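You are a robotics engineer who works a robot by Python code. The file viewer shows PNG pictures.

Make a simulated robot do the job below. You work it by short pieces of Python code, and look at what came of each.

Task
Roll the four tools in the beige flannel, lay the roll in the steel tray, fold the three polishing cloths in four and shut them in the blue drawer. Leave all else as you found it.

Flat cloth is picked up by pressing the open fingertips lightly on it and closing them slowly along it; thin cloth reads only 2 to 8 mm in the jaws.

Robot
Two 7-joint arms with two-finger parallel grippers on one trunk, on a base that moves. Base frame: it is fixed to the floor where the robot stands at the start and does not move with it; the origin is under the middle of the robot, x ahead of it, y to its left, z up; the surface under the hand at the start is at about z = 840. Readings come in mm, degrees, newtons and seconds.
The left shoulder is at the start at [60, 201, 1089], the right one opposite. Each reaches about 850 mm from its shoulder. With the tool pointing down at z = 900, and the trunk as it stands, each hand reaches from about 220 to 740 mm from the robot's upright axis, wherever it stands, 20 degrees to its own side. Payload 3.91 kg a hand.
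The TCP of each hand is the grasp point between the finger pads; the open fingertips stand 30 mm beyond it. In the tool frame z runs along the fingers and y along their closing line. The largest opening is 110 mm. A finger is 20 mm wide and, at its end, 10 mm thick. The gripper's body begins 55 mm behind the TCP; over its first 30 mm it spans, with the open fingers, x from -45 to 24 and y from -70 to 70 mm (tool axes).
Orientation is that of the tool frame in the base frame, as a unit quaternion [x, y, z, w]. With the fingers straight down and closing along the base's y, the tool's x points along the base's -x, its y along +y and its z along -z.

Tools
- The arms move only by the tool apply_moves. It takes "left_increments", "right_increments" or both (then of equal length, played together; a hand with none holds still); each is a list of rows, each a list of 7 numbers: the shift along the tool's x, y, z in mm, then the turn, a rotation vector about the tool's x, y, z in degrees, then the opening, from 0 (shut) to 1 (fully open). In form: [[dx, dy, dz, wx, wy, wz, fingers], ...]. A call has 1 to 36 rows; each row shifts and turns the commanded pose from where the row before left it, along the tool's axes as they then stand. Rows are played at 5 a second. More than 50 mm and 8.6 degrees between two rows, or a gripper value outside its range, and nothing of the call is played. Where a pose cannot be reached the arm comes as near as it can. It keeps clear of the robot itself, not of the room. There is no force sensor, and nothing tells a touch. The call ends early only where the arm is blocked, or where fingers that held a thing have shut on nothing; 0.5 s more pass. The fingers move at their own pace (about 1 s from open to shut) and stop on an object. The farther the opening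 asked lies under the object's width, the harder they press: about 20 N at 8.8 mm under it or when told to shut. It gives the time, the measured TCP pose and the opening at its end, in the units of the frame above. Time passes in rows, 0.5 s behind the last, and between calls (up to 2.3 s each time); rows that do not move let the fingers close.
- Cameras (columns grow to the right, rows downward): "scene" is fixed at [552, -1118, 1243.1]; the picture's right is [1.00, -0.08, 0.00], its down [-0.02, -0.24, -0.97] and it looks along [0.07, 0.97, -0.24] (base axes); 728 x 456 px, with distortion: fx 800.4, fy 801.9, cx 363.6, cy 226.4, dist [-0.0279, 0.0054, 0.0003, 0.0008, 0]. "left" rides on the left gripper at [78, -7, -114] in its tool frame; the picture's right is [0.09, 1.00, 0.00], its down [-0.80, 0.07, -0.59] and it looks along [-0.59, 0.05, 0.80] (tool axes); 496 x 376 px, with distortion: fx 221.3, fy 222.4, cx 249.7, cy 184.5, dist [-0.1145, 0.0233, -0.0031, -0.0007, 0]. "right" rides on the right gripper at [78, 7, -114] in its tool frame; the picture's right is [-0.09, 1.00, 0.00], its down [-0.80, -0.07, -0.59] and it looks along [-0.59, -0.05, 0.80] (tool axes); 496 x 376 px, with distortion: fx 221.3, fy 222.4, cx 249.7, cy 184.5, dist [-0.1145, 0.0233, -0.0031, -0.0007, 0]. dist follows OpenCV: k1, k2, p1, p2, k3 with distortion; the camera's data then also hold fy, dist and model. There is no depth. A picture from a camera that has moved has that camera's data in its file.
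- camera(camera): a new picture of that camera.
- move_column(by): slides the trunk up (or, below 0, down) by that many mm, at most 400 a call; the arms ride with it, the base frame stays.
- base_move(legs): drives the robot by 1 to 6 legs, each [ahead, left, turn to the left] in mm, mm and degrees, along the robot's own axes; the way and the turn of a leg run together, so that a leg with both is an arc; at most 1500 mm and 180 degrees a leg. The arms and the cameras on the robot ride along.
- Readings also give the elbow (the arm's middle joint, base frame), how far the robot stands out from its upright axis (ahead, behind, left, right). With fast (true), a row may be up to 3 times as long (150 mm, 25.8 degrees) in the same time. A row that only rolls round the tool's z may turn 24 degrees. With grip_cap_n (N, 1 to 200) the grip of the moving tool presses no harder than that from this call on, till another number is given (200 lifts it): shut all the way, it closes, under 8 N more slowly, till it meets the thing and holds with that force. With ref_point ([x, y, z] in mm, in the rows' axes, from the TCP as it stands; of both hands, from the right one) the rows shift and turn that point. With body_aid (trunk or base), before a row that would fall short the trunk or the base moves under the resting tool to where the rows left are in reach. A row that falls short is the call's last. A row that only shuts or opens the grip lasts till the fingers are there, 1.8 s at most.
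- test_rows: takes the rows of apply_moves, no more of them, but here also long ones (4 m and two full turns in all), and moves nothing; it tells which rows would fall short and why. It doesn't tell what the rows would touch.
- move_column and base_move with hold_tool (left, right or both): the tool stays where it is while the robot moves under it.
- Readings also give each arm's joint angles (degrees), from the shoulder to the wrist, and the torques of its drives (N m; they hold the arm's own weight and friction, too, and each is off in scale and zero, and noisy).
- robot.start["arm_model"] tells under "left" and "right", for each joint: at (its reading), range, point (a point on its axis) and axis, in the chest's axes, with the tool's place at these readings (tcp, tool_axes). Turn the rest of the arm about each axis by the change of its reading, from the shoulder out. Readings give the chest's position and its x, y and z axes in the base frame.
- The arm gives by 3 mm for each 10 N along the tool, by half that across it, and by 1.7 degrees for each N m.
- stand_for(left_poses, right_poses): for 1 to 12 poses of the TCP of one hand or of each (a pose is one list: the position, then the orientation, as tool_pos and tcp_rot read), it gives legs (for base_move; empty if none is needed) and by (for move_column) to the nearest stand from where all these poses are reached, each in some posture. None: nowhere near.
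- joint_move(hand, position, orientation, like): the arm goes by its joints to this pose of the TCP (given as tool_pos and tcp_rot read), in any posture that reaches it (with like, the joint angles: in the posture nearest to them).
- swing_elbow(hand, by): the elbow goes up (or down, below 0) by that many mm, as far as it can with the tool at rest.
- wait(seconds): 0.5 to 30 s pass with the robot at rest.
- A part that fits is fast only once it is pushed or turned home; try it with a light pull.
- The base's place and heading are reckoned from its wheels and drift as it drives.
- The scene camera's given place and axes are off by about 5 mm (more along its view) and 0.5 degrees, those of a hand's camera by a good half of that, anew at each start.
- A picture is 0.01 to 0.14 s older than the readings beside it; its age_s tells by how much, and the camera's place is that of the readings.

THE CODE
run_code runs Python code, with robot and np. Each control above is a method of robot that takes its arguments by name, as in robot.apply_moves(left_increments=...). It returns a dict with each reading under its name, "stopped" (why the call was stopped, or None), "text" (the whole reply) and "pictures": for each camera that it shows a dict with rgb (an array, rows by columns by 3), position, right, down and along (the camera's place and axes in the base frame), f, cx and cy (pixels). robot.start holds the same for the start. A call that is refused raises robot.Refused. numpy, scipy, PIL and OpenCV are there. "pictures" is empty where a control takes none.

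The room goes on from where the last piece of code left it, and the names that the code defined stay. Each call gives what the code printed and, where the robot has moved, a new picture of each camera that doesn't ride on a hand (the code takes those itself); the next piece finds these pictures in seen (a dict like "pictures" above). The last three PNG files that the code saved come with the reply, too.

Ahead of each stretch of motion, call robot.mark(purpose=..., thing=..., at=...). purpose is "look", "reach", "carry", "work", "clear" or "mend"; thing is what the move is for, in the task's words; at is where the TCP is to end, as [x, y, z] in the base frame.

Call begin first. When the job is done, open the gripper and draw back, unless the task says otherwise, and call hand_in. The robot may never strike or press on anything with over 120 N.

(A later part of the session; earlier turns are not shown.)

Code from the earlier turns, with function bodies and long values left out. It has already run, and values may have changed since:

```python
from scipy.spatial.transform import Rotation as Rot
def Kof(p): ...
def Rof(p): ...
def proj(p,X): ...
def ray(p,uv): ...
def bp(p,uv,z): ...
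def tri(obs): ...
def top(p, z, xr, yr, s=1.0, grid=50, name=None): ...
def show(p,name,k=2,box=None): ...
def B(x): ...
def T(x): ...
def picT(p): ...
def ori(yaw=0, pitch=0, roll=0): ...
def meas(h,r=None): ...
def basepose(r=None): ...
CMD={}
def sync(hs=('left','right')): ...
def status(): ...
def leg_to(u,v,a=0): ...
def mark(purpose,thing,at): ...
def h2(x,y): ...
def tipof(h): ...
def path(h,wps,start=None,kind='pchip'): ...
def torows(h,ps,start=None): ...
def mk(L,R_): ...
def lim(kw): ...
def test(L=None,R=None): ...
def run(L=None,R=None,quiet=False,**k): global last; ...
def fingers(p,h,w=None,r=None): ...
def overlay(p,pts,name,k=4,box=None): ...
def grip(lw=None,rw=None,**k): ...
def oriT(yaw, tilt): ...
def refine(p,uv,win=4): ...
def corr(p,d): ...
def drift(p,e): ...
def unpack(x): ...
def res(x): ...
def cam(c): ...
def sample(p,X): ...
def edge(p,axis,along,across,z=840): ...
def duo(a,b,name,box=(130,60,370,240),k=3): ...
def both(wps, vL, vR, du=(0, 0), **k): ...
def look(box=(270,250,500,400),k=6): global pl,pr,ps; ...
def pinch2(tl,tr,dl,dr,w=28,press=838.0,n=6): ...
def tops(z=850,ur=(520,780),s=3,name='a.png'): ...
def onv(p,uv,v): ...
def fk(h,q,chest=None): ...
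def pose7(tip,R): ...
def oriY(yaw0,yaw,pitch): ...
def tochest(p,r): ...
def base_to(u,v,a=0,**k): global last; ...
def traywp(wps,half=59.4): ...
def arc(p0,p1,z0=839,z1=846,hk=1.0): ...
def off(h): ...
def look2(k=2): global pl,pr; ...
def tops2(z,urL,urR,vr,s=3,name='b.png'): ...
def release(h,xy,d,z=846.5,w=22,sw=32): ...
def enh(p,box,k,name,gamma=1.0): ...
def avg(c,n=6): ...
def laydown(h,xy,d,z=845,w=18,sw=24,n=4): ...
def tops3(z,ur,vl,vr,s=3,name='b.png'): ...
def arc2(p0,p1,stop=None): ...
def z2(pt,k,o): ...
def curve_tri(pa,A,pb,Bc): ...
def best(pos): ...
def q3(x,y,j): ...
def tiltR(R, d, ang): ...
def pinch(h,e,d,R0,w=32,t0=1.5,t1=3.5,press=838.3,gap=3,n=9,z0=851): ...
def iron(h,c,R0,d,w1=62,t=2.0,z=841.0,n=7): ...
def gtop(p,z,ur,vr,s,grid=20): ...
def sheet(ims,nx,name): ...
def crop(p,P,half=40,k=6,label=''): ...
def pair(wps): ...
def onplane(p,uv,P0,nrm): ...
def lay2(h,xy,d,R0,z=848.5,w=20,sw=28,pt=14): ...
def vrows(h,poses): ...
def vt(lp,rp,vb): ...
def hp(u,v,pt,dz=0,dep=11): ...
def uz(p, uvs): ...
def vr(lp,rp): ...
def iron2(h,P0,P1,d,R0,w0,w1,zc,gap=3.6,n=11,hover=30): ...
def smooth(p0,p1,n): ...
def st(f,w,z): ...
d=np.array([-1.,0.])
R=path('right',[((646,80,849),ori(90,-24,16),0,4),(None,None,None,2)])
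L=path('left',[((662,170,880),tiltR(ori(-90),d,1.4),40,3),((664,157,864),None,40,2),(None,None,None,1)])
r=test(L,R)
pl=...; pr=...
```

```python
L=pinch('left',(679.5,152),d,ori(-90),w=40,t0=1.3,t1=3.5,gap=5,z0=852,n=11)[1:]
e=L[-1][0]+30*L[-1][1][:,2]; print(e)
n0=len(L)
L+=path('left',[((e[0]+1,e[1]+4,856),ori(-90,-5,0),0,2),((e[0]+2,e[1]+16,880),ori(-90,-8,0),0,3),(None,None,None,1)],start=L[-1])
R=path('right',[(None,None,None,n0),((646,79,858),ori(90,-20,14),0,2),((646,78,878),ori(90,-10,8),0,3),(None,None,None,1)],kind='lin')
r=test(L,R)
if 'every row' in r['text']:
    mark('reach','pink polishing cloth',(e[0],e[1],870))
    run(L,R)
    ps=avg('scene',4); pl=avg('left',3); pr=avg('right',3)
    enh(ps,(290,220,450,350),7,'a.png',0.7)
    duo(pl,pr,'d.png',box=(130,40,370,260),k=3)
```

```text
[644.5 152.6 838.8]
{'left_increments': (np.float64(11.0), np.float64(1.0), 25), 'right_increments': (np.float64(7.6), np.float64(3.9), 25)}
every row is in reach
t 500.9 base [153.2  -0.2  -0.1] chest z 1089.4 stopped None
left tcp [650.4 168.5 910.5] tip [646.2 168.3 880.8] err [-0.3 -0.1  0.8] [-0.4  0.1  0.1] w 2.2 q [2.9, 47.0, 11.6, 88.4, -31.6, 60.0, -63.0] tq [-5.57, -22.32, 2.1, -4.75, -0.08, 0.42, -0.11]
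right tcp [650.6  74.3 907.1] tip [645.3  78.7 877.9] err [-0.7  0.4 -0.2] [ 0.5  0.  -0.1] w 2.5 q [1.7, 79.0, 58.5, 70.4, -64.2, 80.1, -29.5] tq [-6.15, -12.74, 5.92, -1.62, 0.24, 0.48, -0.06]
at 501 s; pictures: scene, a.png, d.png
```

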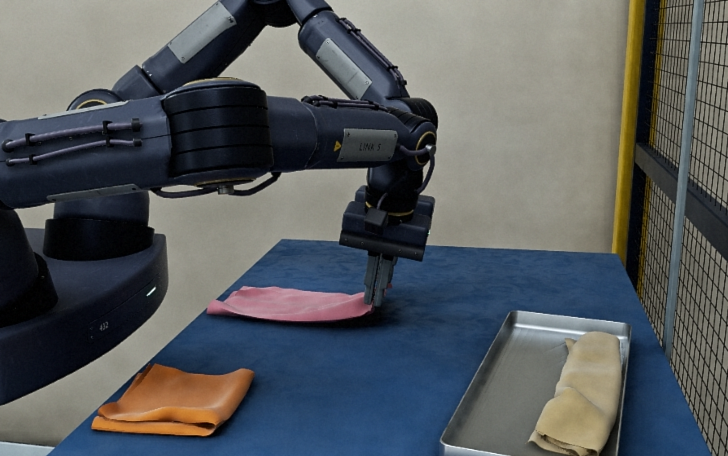

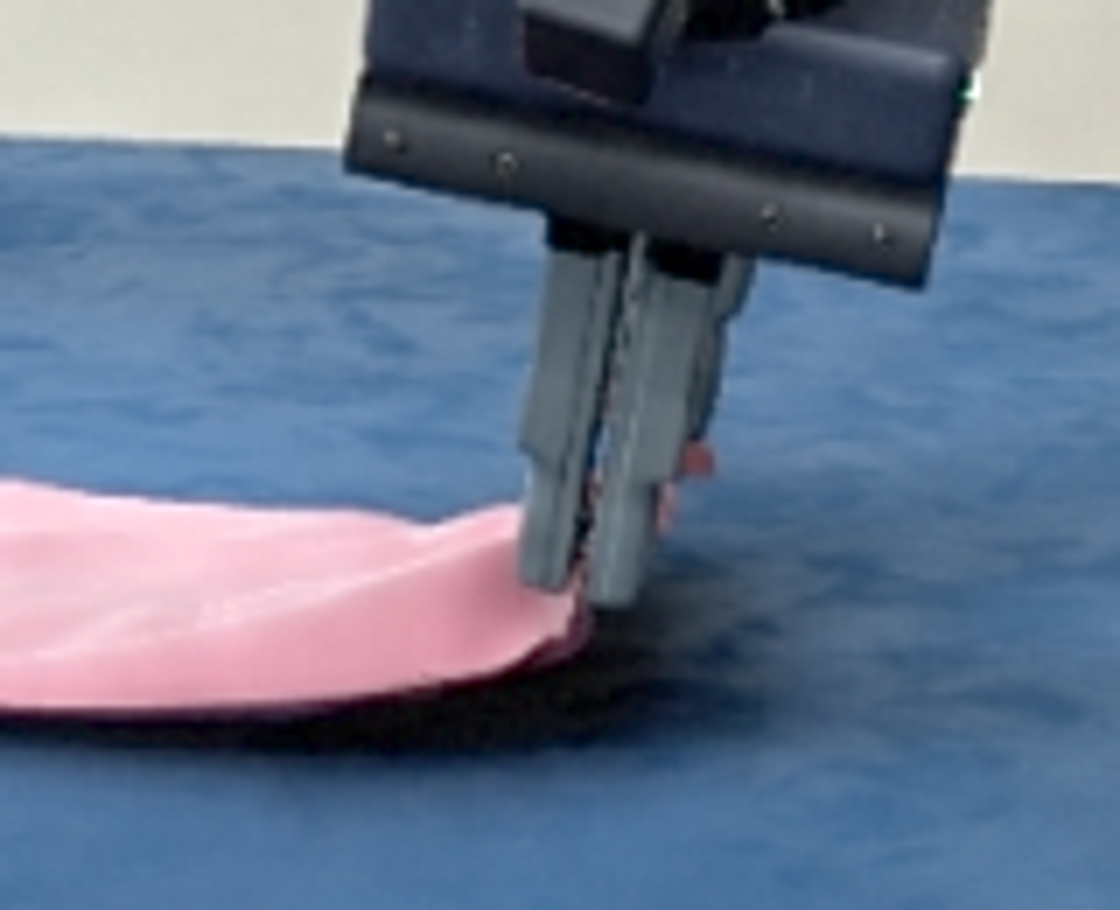

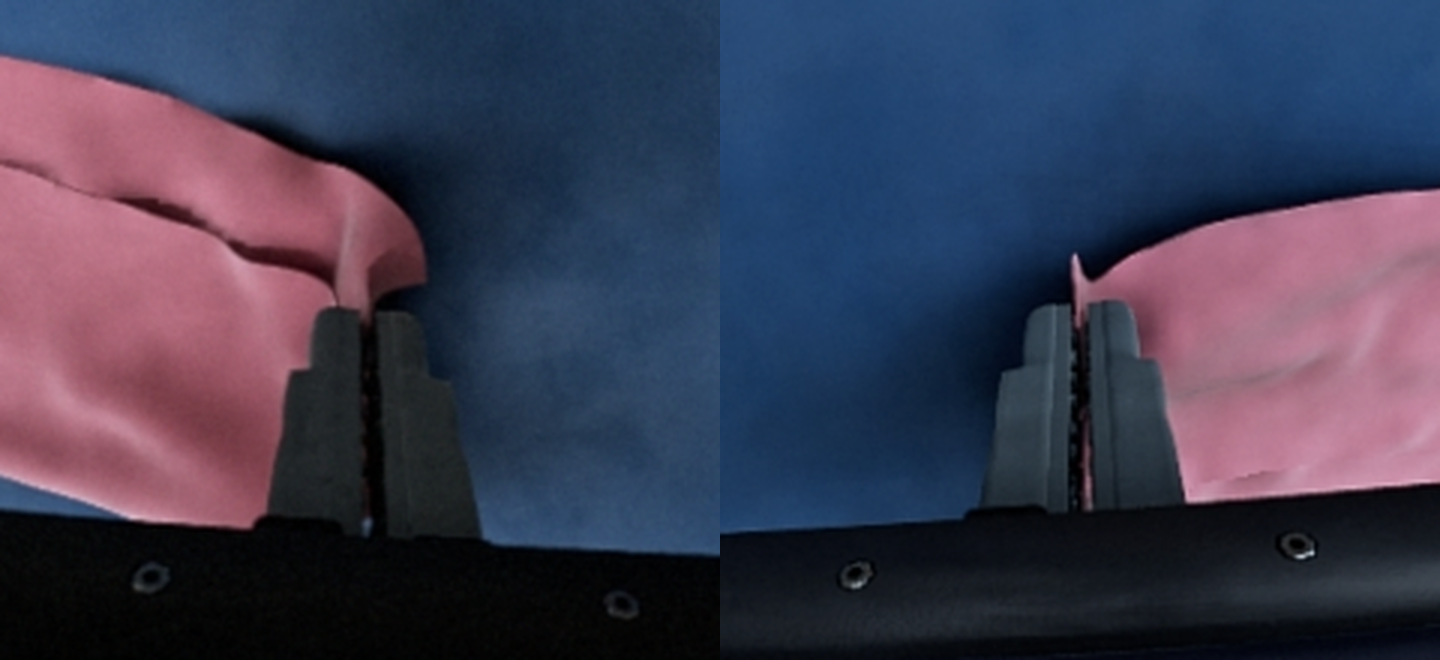

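```python
pl=avg('left',8)
enh(pl,(200,90,300,230),9,'a.png',0.6)
for z in (850,865,880): print(z,bp(pl,np.array([[130+240/3,40+245/3],[130+300/3,40+268/3],[130+335/3,40+295/3]]),z).round(0))
print(onplane(ps,np.array([290+665/7,220+510/7]),[0,150,0],np.array([0,1.,0])),onplane(ps,np.array([290+700/7,220+460/7]),[0,195,0],np.array([0,1.,0])))
```

```text
850 [[606. 177. 850.]
 [623. 173. 850.]
 [633. 167. 850.]]
865 [[610. 183. 865.]
 [626. 180. 865.]
 [635. 174. 865.]]
880 [[615. 190. 880.]
 [629. 186. 880.]
 [637. 181. 880.]]
[651.1 150.  867.9] [652.  195.  864.3]
at 501 s; pictures: a.png
```

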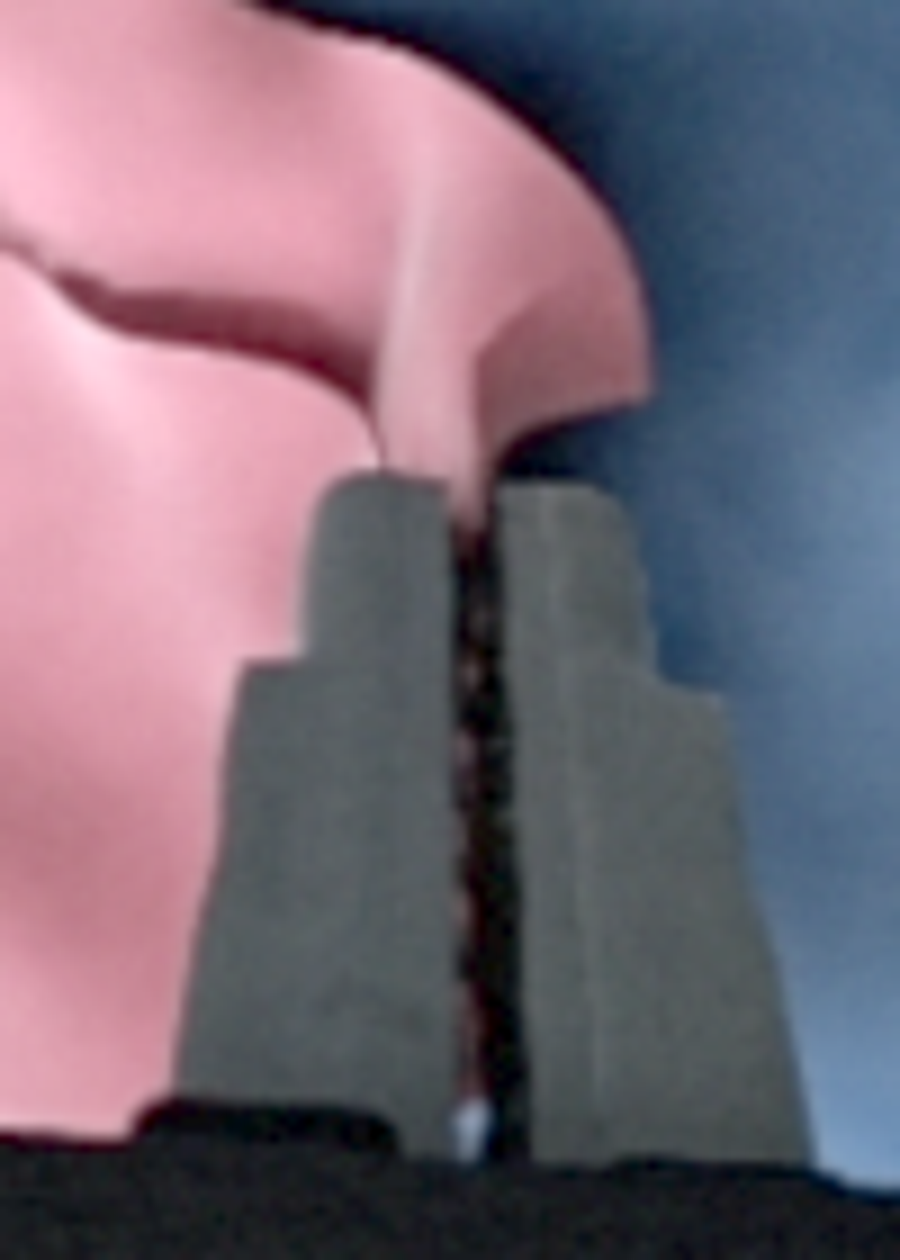

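```python
Pl,Pr,Q=pair([(615,122,950,90,90,3),(545,118,1045,90,90,4),(480,85,1115,90,90,4),(455,20,1142,90,90,4),(453,0,1143,90,90,3)])
from scipy.spatial.transform import Slerp
def along(h,P,R1,nr=6,hold=2,w=None):
    S=Slerp([0,1],Rot.from_matrix(np.array([CMD[h][1],R1])))
    return path(h,[(p,S(min(1,(i+1)/nr)).as_matrix(),w,1) for i,p in enumerate(P)]+([(None,None,None,hold)] if hold else []),kind='lin')
L=along('left',Pl,ori(-90,0,-4));R=along('right',Pr,ori(90,0,5))
r=test(L,R)
def PP(u,vc,z,pt=0): return (((u,vc+45,z),ori(-90,pt,-4)),((u,vc-45,z),ori(90,pt,5)))
bb=basepose()
seq=[PP(210,-313,1143),PP(190,-313,995),PP(270,-313,915),PP(358,-313,838),PP(320,-313,815),PP(260,-313,760,8),PP(232,-313,725,14),PP(205,-313,723,0)]
print(vt([s[0] for s in seq],[s[1] for s in seq],(-90,-313)))
```

```text
{'left_increments': (np.float64(31.1), np.float64(1.5), 20), 'right_increments': (np.float64(31.3), np.float64(1.7), 20)}
every row is in reach
every row is in reach
at 501 s; pictures: scene
```

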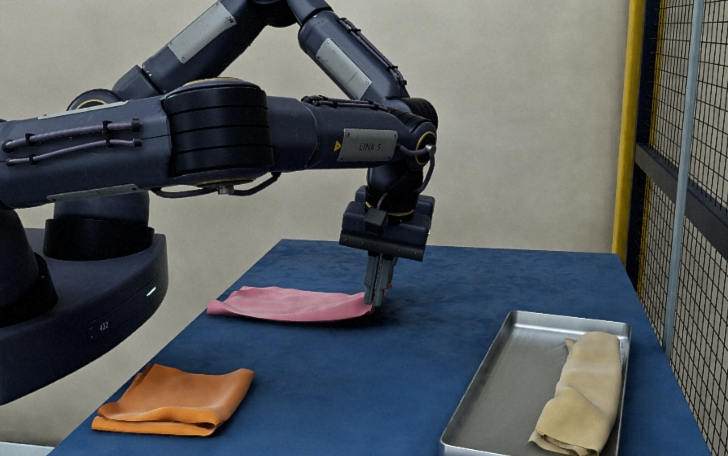

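```python
mark('carry','pink polishing cloth',(453,45,1173))
run(L,R)
ps=avg('scene',4); pl=avg('left',3); pr=avg('right',3)
enh(ps,(110,60,330,340),4,'a.png',0.7)
duo(pl,pr,'d.png',box=(130,40,370,260),k=3)
```

```text
t 505.8 base [153.2  -0.2  -0.1] chest z 1089.6 stopped None
left tcp [ 453.1   48.1 1175. ] tip [ 453.    45.8 1145.1] err [0.1 1.  2.1] [-0.3  0.3 -0.2] w 2.2 q [-14.1, 8.1, 32.8, 103.8, -15.1, 81.7, -39.1] tq [-1.82, -8.93, 1.0, -6.52, -0.18, 0.38, -0.12]
right tcp [ 451.4  -48.1 1171.7] tip [ 451.3  -45.3 1141.8] err [-1.6 -0.5 -1.2] [0.4 0.2 0.2] w 2.5 q [23.6, 35.4, 94.6, 105.0, -38.5, 94.9, -11.1] tq [-3.24, -6.93, 3.92, -4.96, -0.07, 0.35, 0.0]
at 506 s; pictures: scene, a.png, d.png
```

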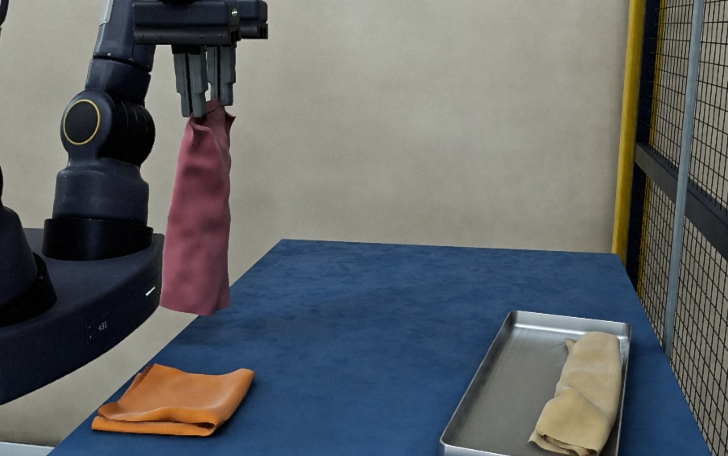

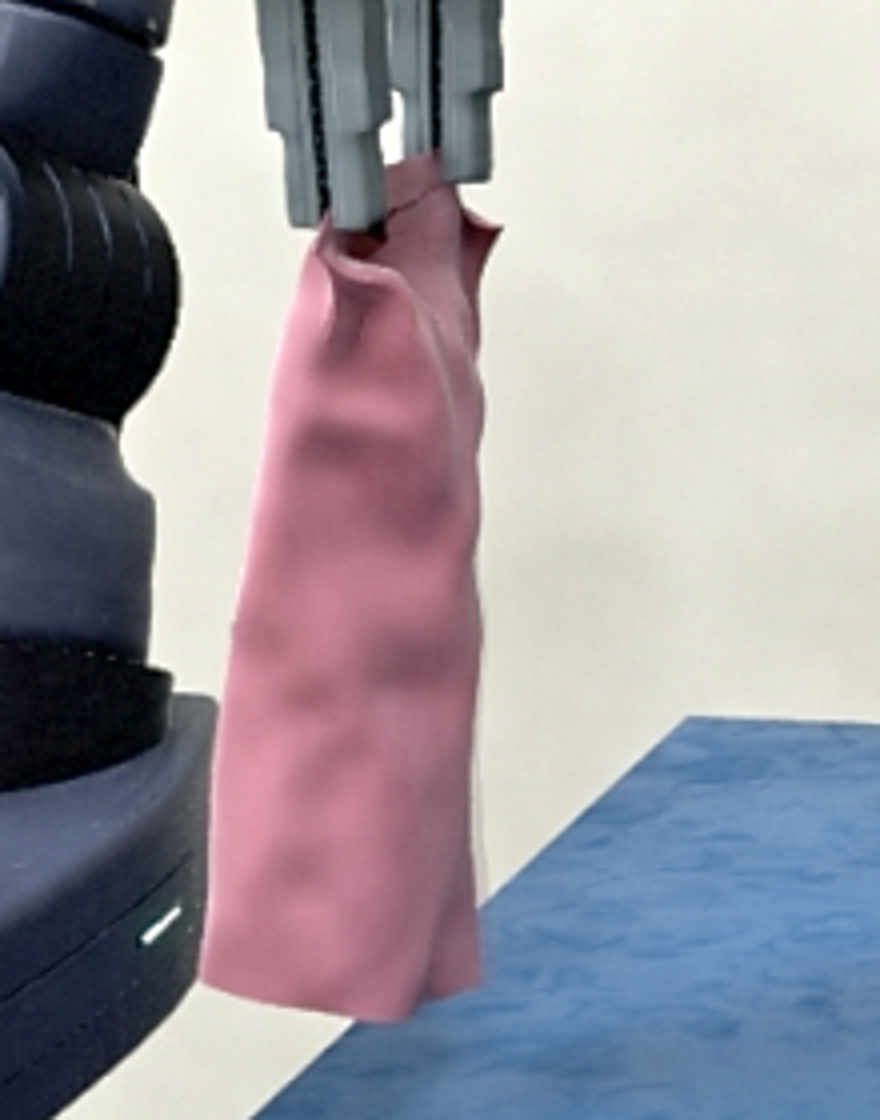

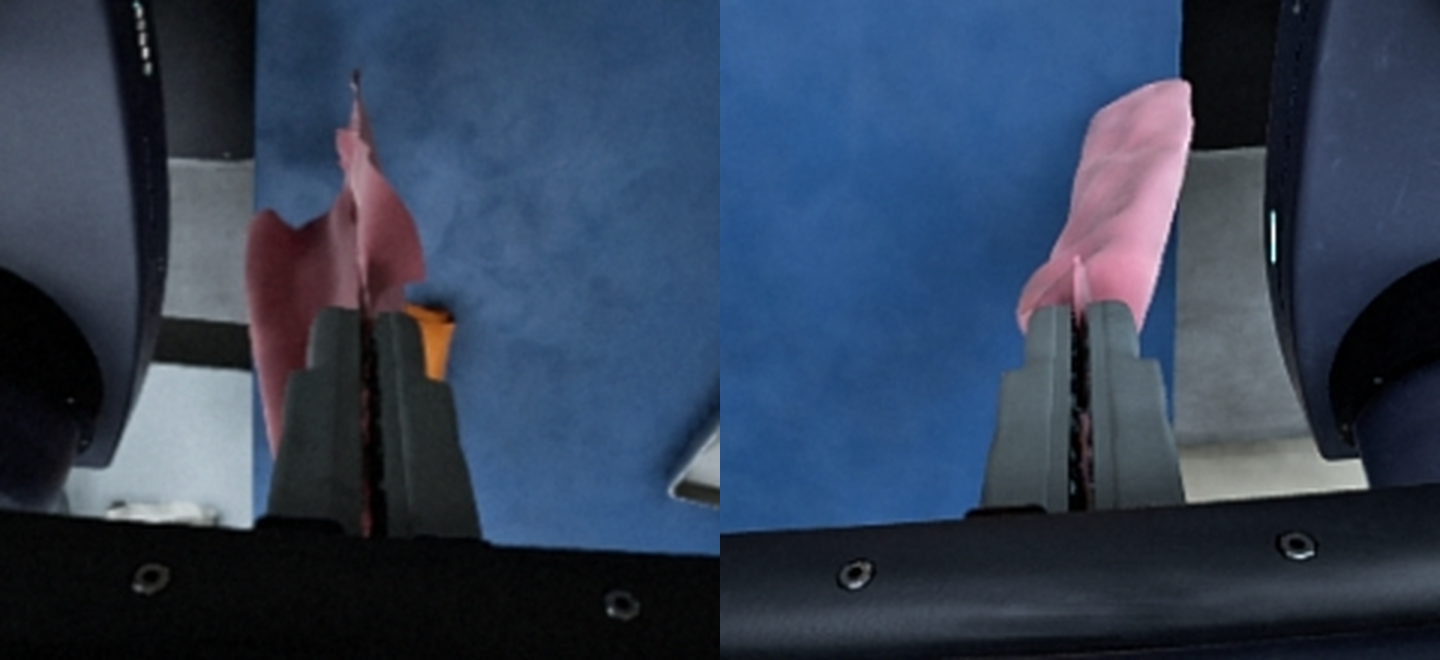

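```python
mark('carry','pink polishing cloth',(210,-268,1173))
base_to(-90,-313,0)
ps=avg('scene',4); pl=avg('left',3); pr=avg('right',3)
show(pl,'a.png',2);show(pr,'c.png',2)
tops3(718,(60,420),(-480,-150),(-680,-300),2,'b.png')
```

```text
[-242.83357044303986, -313.04769413024474, 0.1399999999999988]
t 509.0 base [ -86.3 -309.6    0.4] chest z 1089.6 stopped None
left tcp [ 215.9 -263.3 1174.4] tip [ 215.8 -265.6 1144.5] err [0.1 1.  2.1] [-0.3  0.3 -0.2] w 2.2 q [-14.1, 8.3, 32.8, 103.7, -15.2, 81.6, -39.1] tq [-2.46, -8.66, 1.25, -6.92, -0.2, 0.47, -0.11]
right tcp [ 214.4 -359.9 1171.9] tip [ 214.4 -357.1 1142. ] err [-1.6 -0.5 -1.2] [0.4 0.2 0.2] w 2.5 q [23.6, 35.3, 94.7, 105.0, -38.7, 94.8, -11.2] tq [-2.64, -6.43, 3.97, -5.11, -0.01, 0.72, -0.06]
at 511 s; pictures: scene, a.png, c.png, b.png
```

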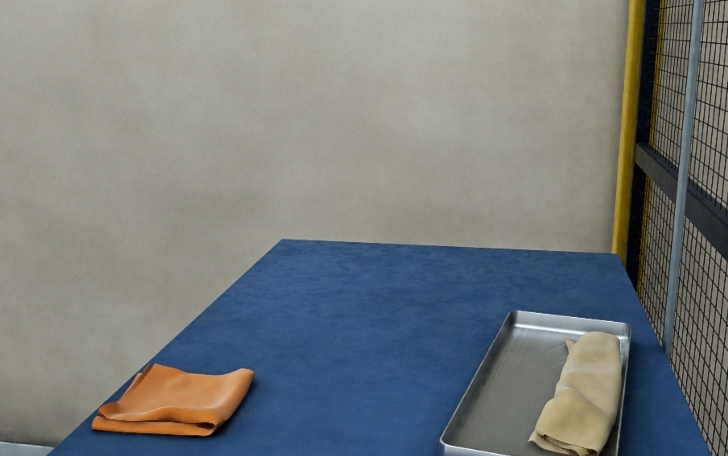

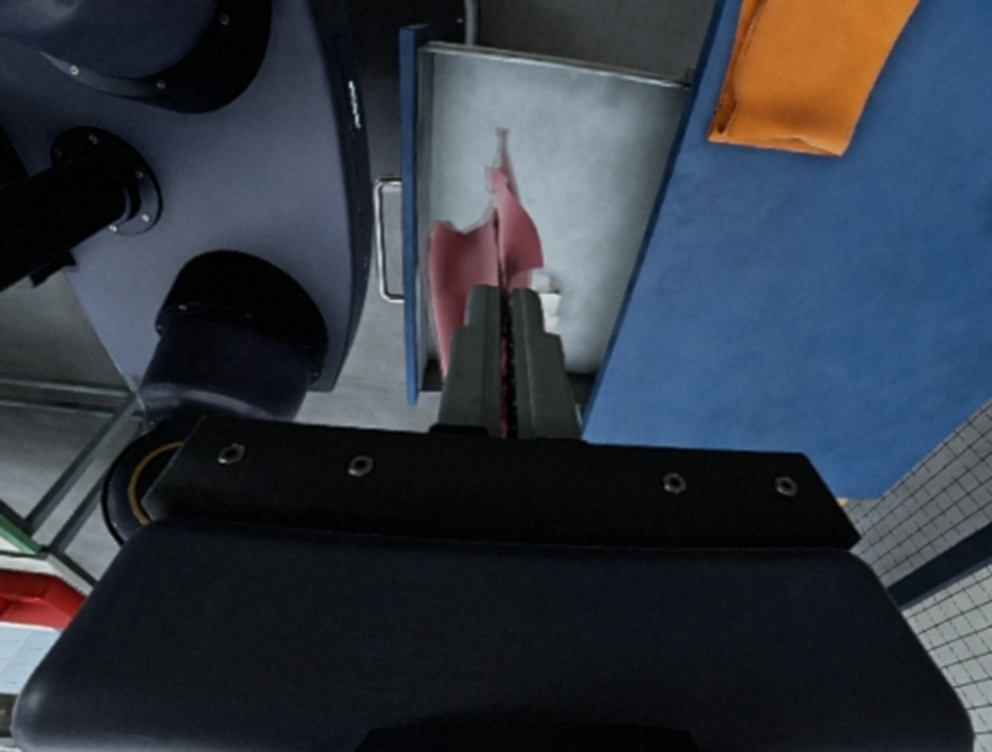

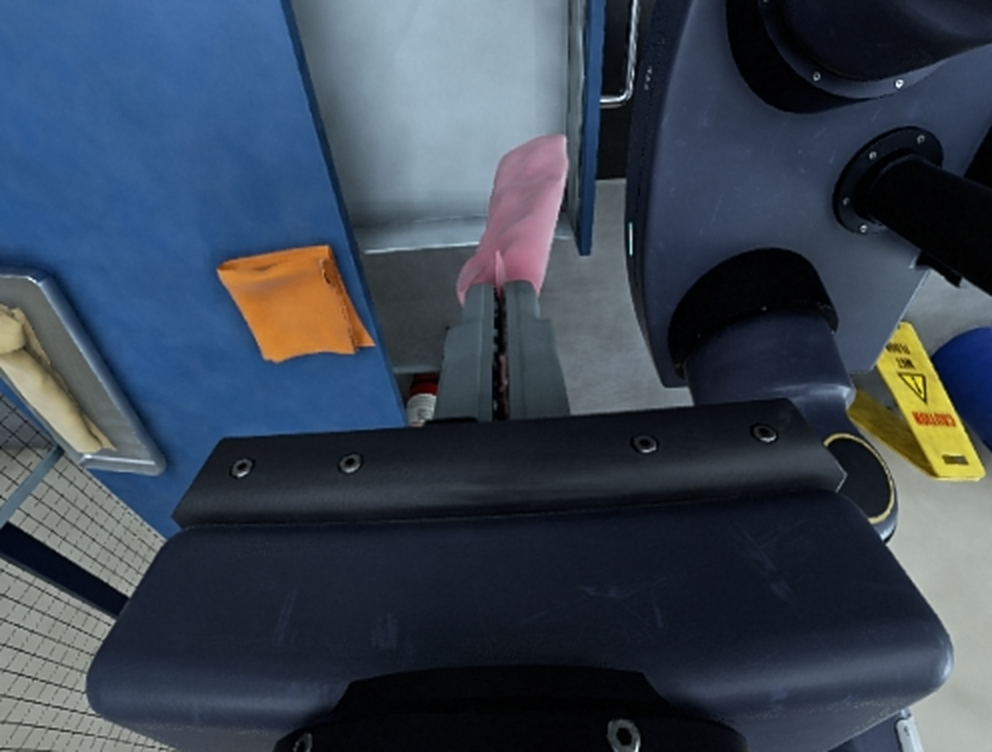

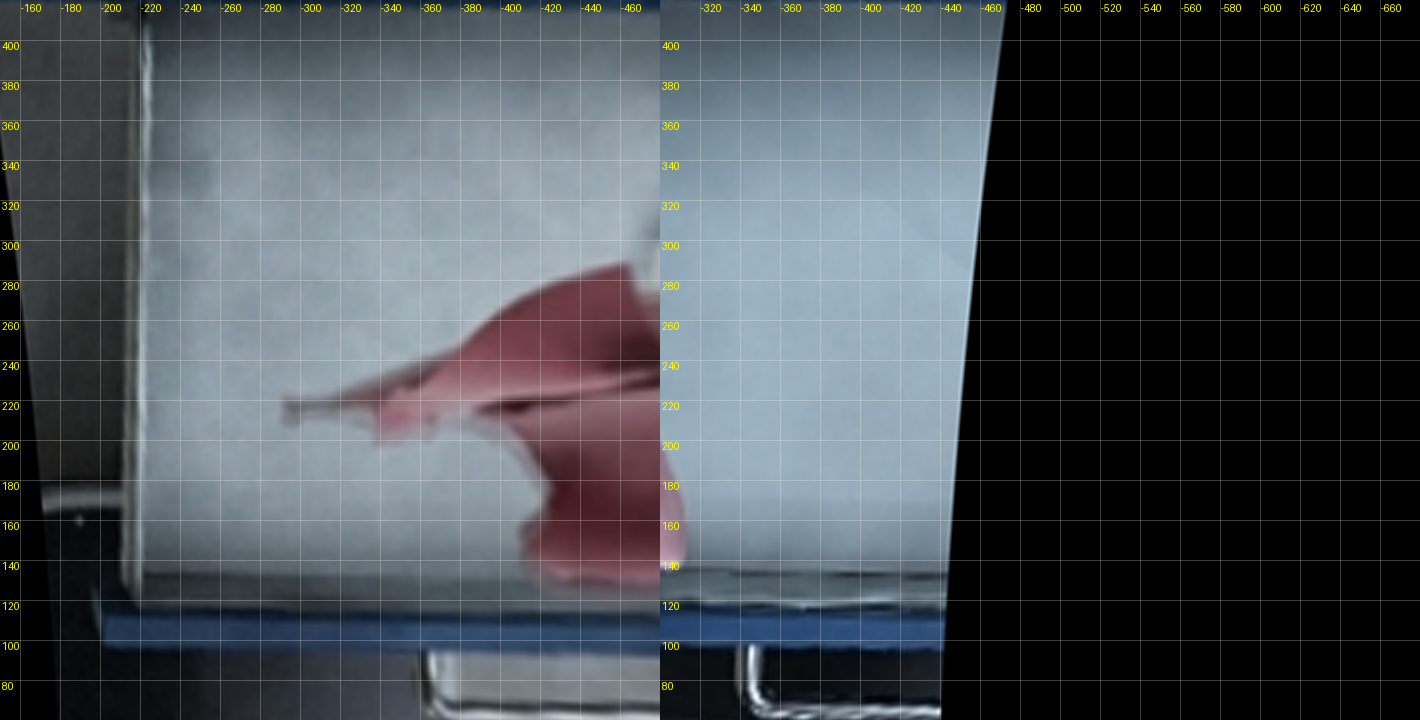

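```python
tops3(885,(100,320),(-450,-200),(-450,-200),3,'b.png')
enh(pl,(200,50,300,200),8,'a.png',0.8)
enh(pr,(210,50,310,170),8,'c.png',0.8)
```

```text
at 511 s; pictures: b.png, a.png, c.png
```

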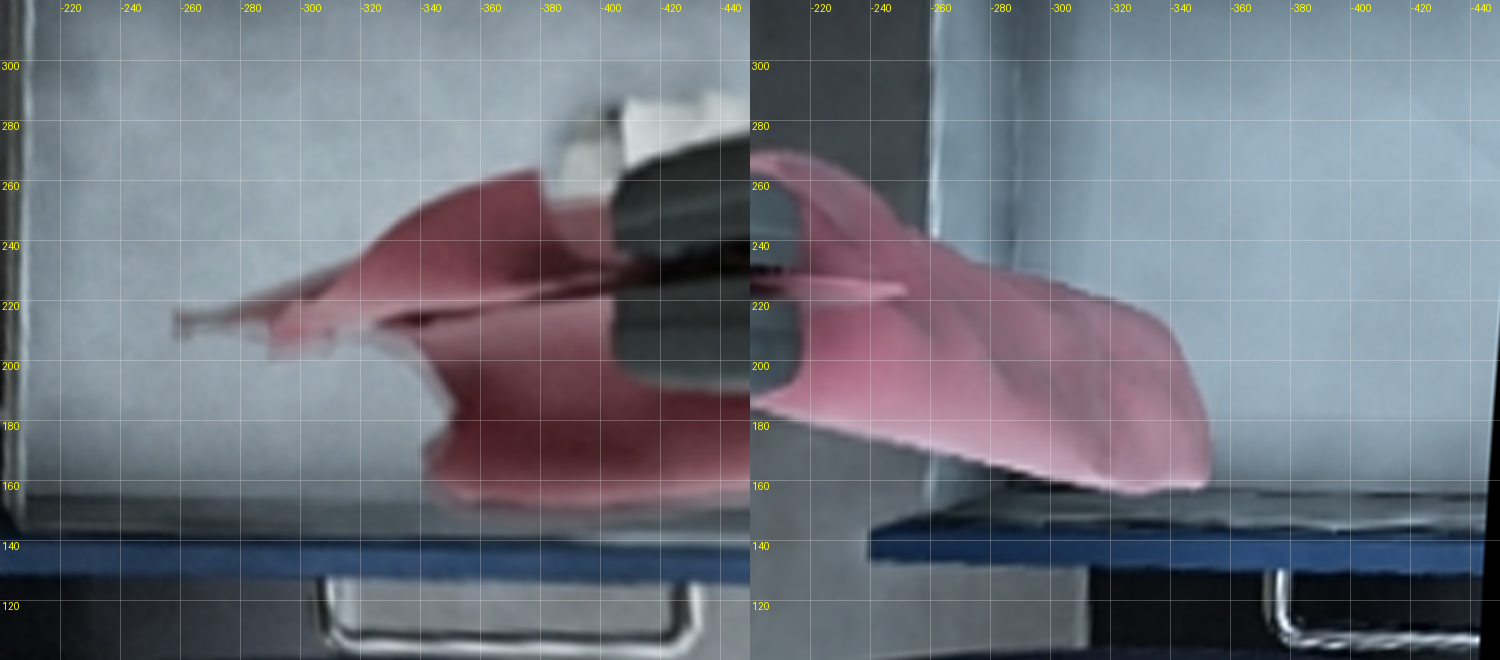

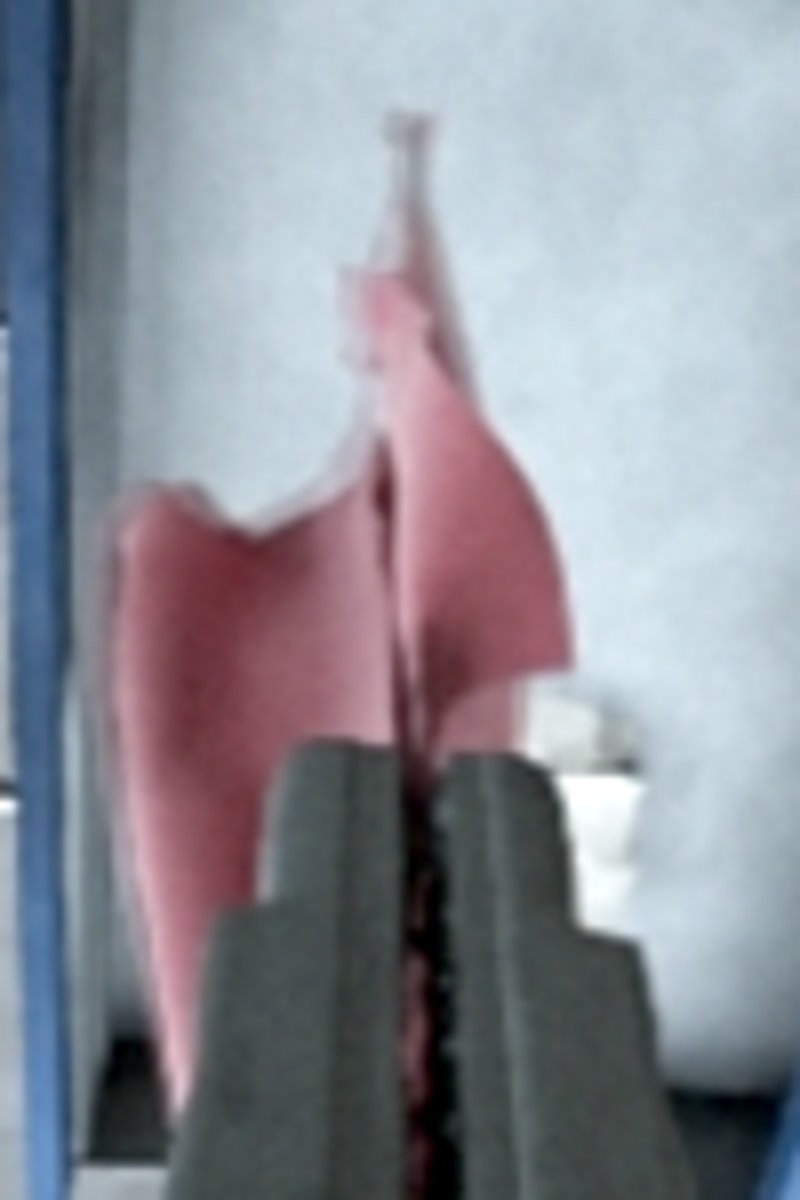

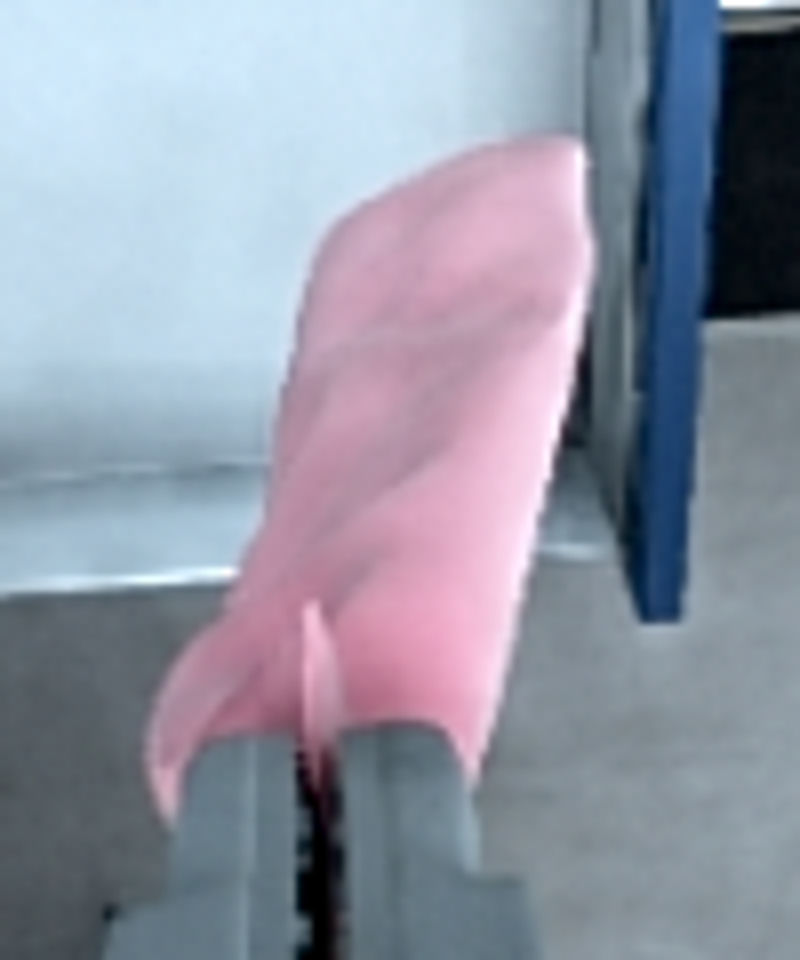

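```python
Pl,Pr,Q=pair([(218,-311,1090,90,91,3),(222,-311,1000,90,91,4),(250,-311,962,90,91,3),(310,-310,900,90,91,4),(356,-309,845,90,91,4)])
L=along('left',Pl,ori(-90,-5,-4),nr=14);R=along('right',Pr,ori(90,-5,5),nr=14)
r=test(L,R)
if 'every row' in r['text']:
    mark('carry','pink polishing cloth',(356,-264,875))
    run(L,R)
    pl=avg('left',3); pr=avg('right',3)
    show(pl,'a.png',2);show(pr,'c.png',2)
    tops3(720,(100,400),(-450,-200),(-450,-200),3,'b.png')
```

```text
{'left_increments': (np.float64(24.7), np.float64(0.4), 20), 'right_increments': (np.float64(24.7), np.float64(0.4), 20)}
every row is in reach
t 515.5 base [ -86.3 -309.4    0.4] chest z 1089.8 stopped None
left tcp [ 356.1 -262.   876.4] tip [ 353.4 -264.3  846.6] err [-2.5 -0.6  1.6] [-0.4  0.2 -0. ] w 2.2 q [-6.0, 51.9, 15.7, 99.2, -36.7, 46.5, -43.0] tq [-5.67, -21.59, 2.48, -3.4, 0.04, 0.04, -0.1]
right tcp [ 355.6 -355.   873.3] tip [ 353.1 -352.4  843.5] err [-3.   2.1 -1.5] [ 0.1 -0.1 -0. ] w 2.5 q [20.5, 69.7, 56.7, 99.5, -73.2, 71.3, -21.4] tq [-5.9, -10.88, 6.07, -0.99, 0.19, 0.16, -0.07]
at 515 s; pictures: scene, a.png, c.png, b.png
```

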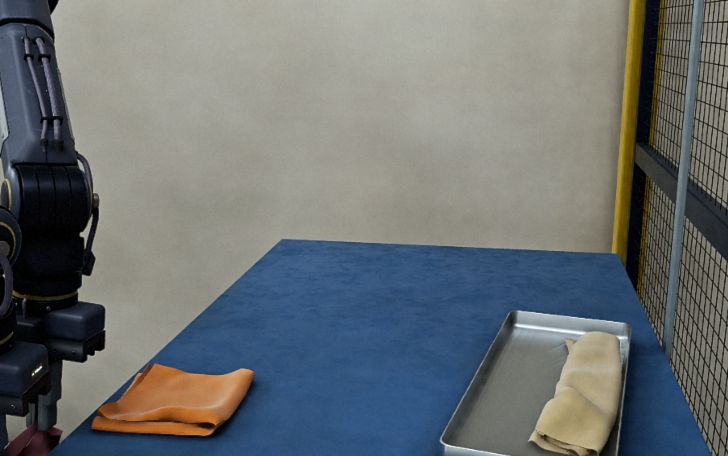

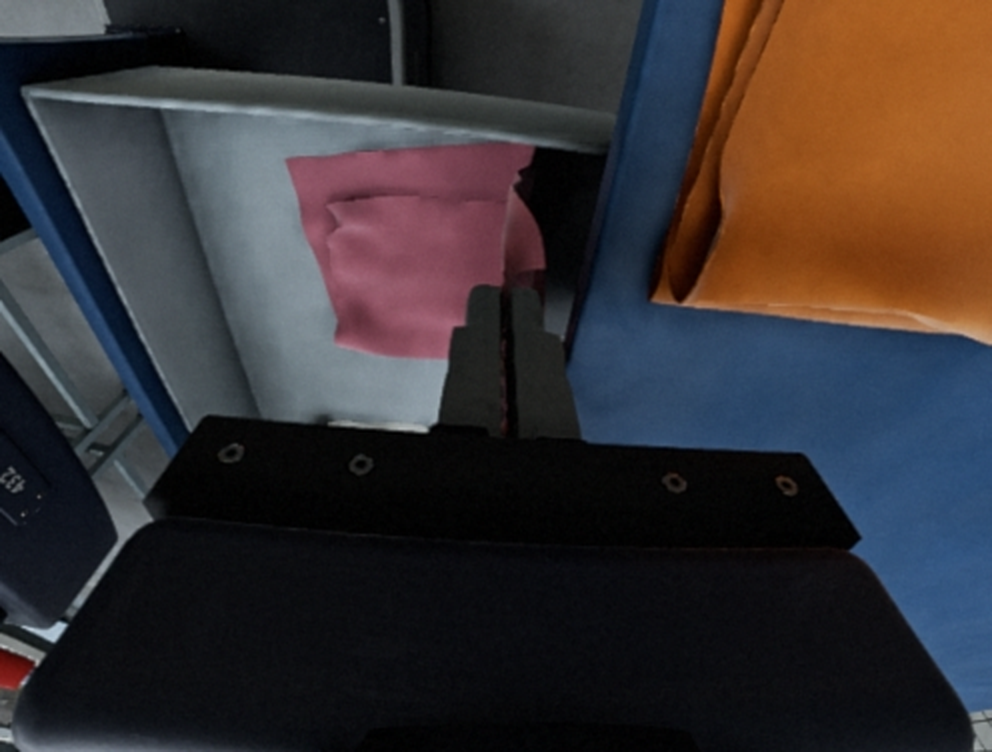

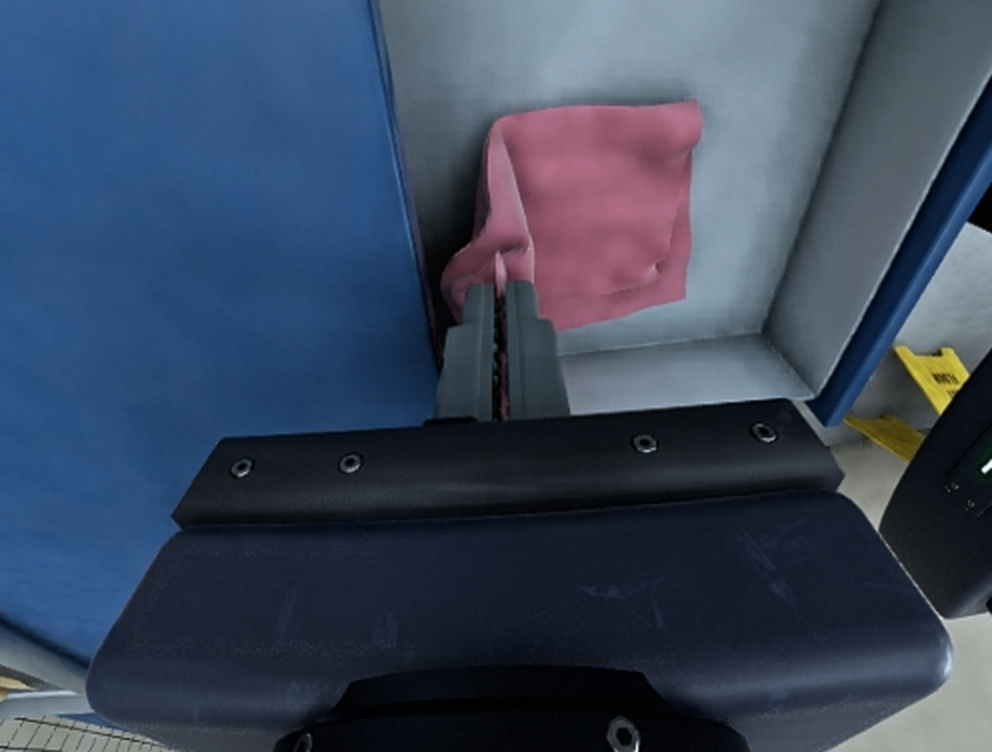

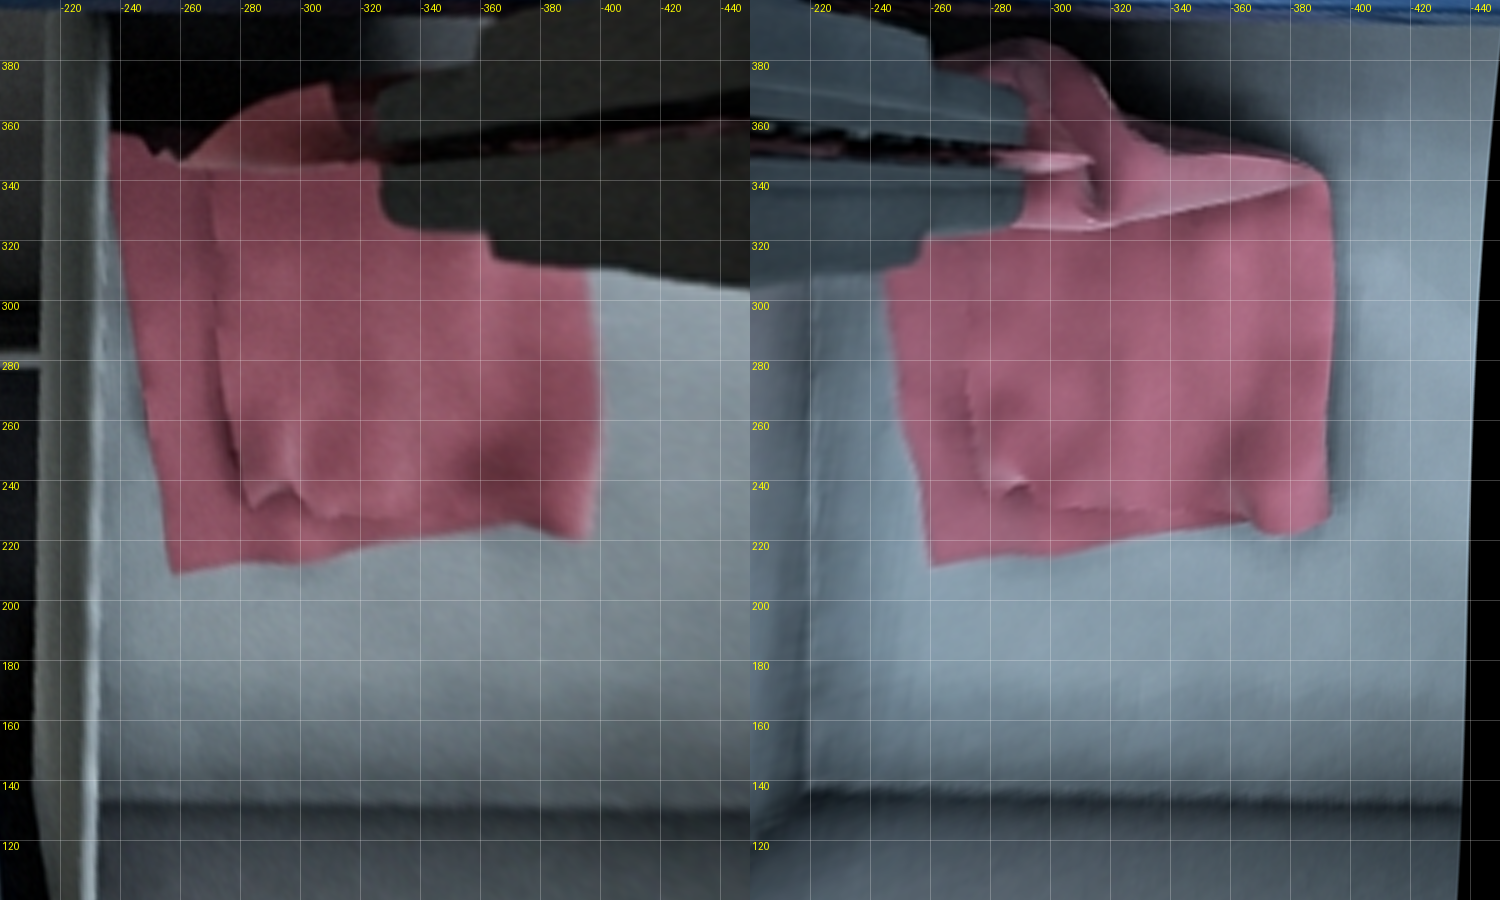

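```python
Pl,Pr,Q=pair([(328,-313,828,91,91,3),(295,-319,801,92.5,91,3),(265,-325,767,94,91,3),(243,-329,740,95,91,3)])
L=along('left',Pl,ori(-85,8,-4),nr=12);R=along('right',Pr,ori(95,8,5),nr=12)
r=test(L,R)
if 'every row' in r['text']:
    mark('work','pink polishing cloth',(240,-284,770))
    run(L,R)
    pl=avg('left',3); pr=avg('right',3)
    duo(pl,pr,'a.png',box=(60,0,440,240),k=2)
    tops3(724,(150,400),(-440,-200),(-440,-200),3,'b.png')
```

```text
{'left_increments': (np.float64(16.5), np.float64(1.2), 14), 'right_increments': (np.float64(16.0), np.float64(1.2), 14)}
every row is in reach
t 518.4 base [ -86.3 -309.4    0.4] chest z 1090.0 stopped None
left tcp [ 231.8 -283.3  772.2] tip [ 235.8 -285.5  742.6] err [-3.1 -1.7  2.6] [-0.3  0.3 -0.4] w 2.2 q [-53.4, 70.9, -27.7, 125.0, -47.5, -12.6, 2.3] tq [-3.44, -19.28, -1.02, -0.5, -0.04, 0.06, -0.13]
right tcp [ 239.6 -375.9  768.7] tip [ 243.7 -373.1  739.1] err [-3.1  1.1 -0.9] [0.4 0.3 0.1] w 2.5 q [23.8, 77.0, 40.0, 127.3, -117.1, 59.4, 14.0] tq [-5.12, -9.05, 4.76, 2.7, -0.07, 0.2, -0.07]
at 518 s; pictures: scene, a.png, b.png
```

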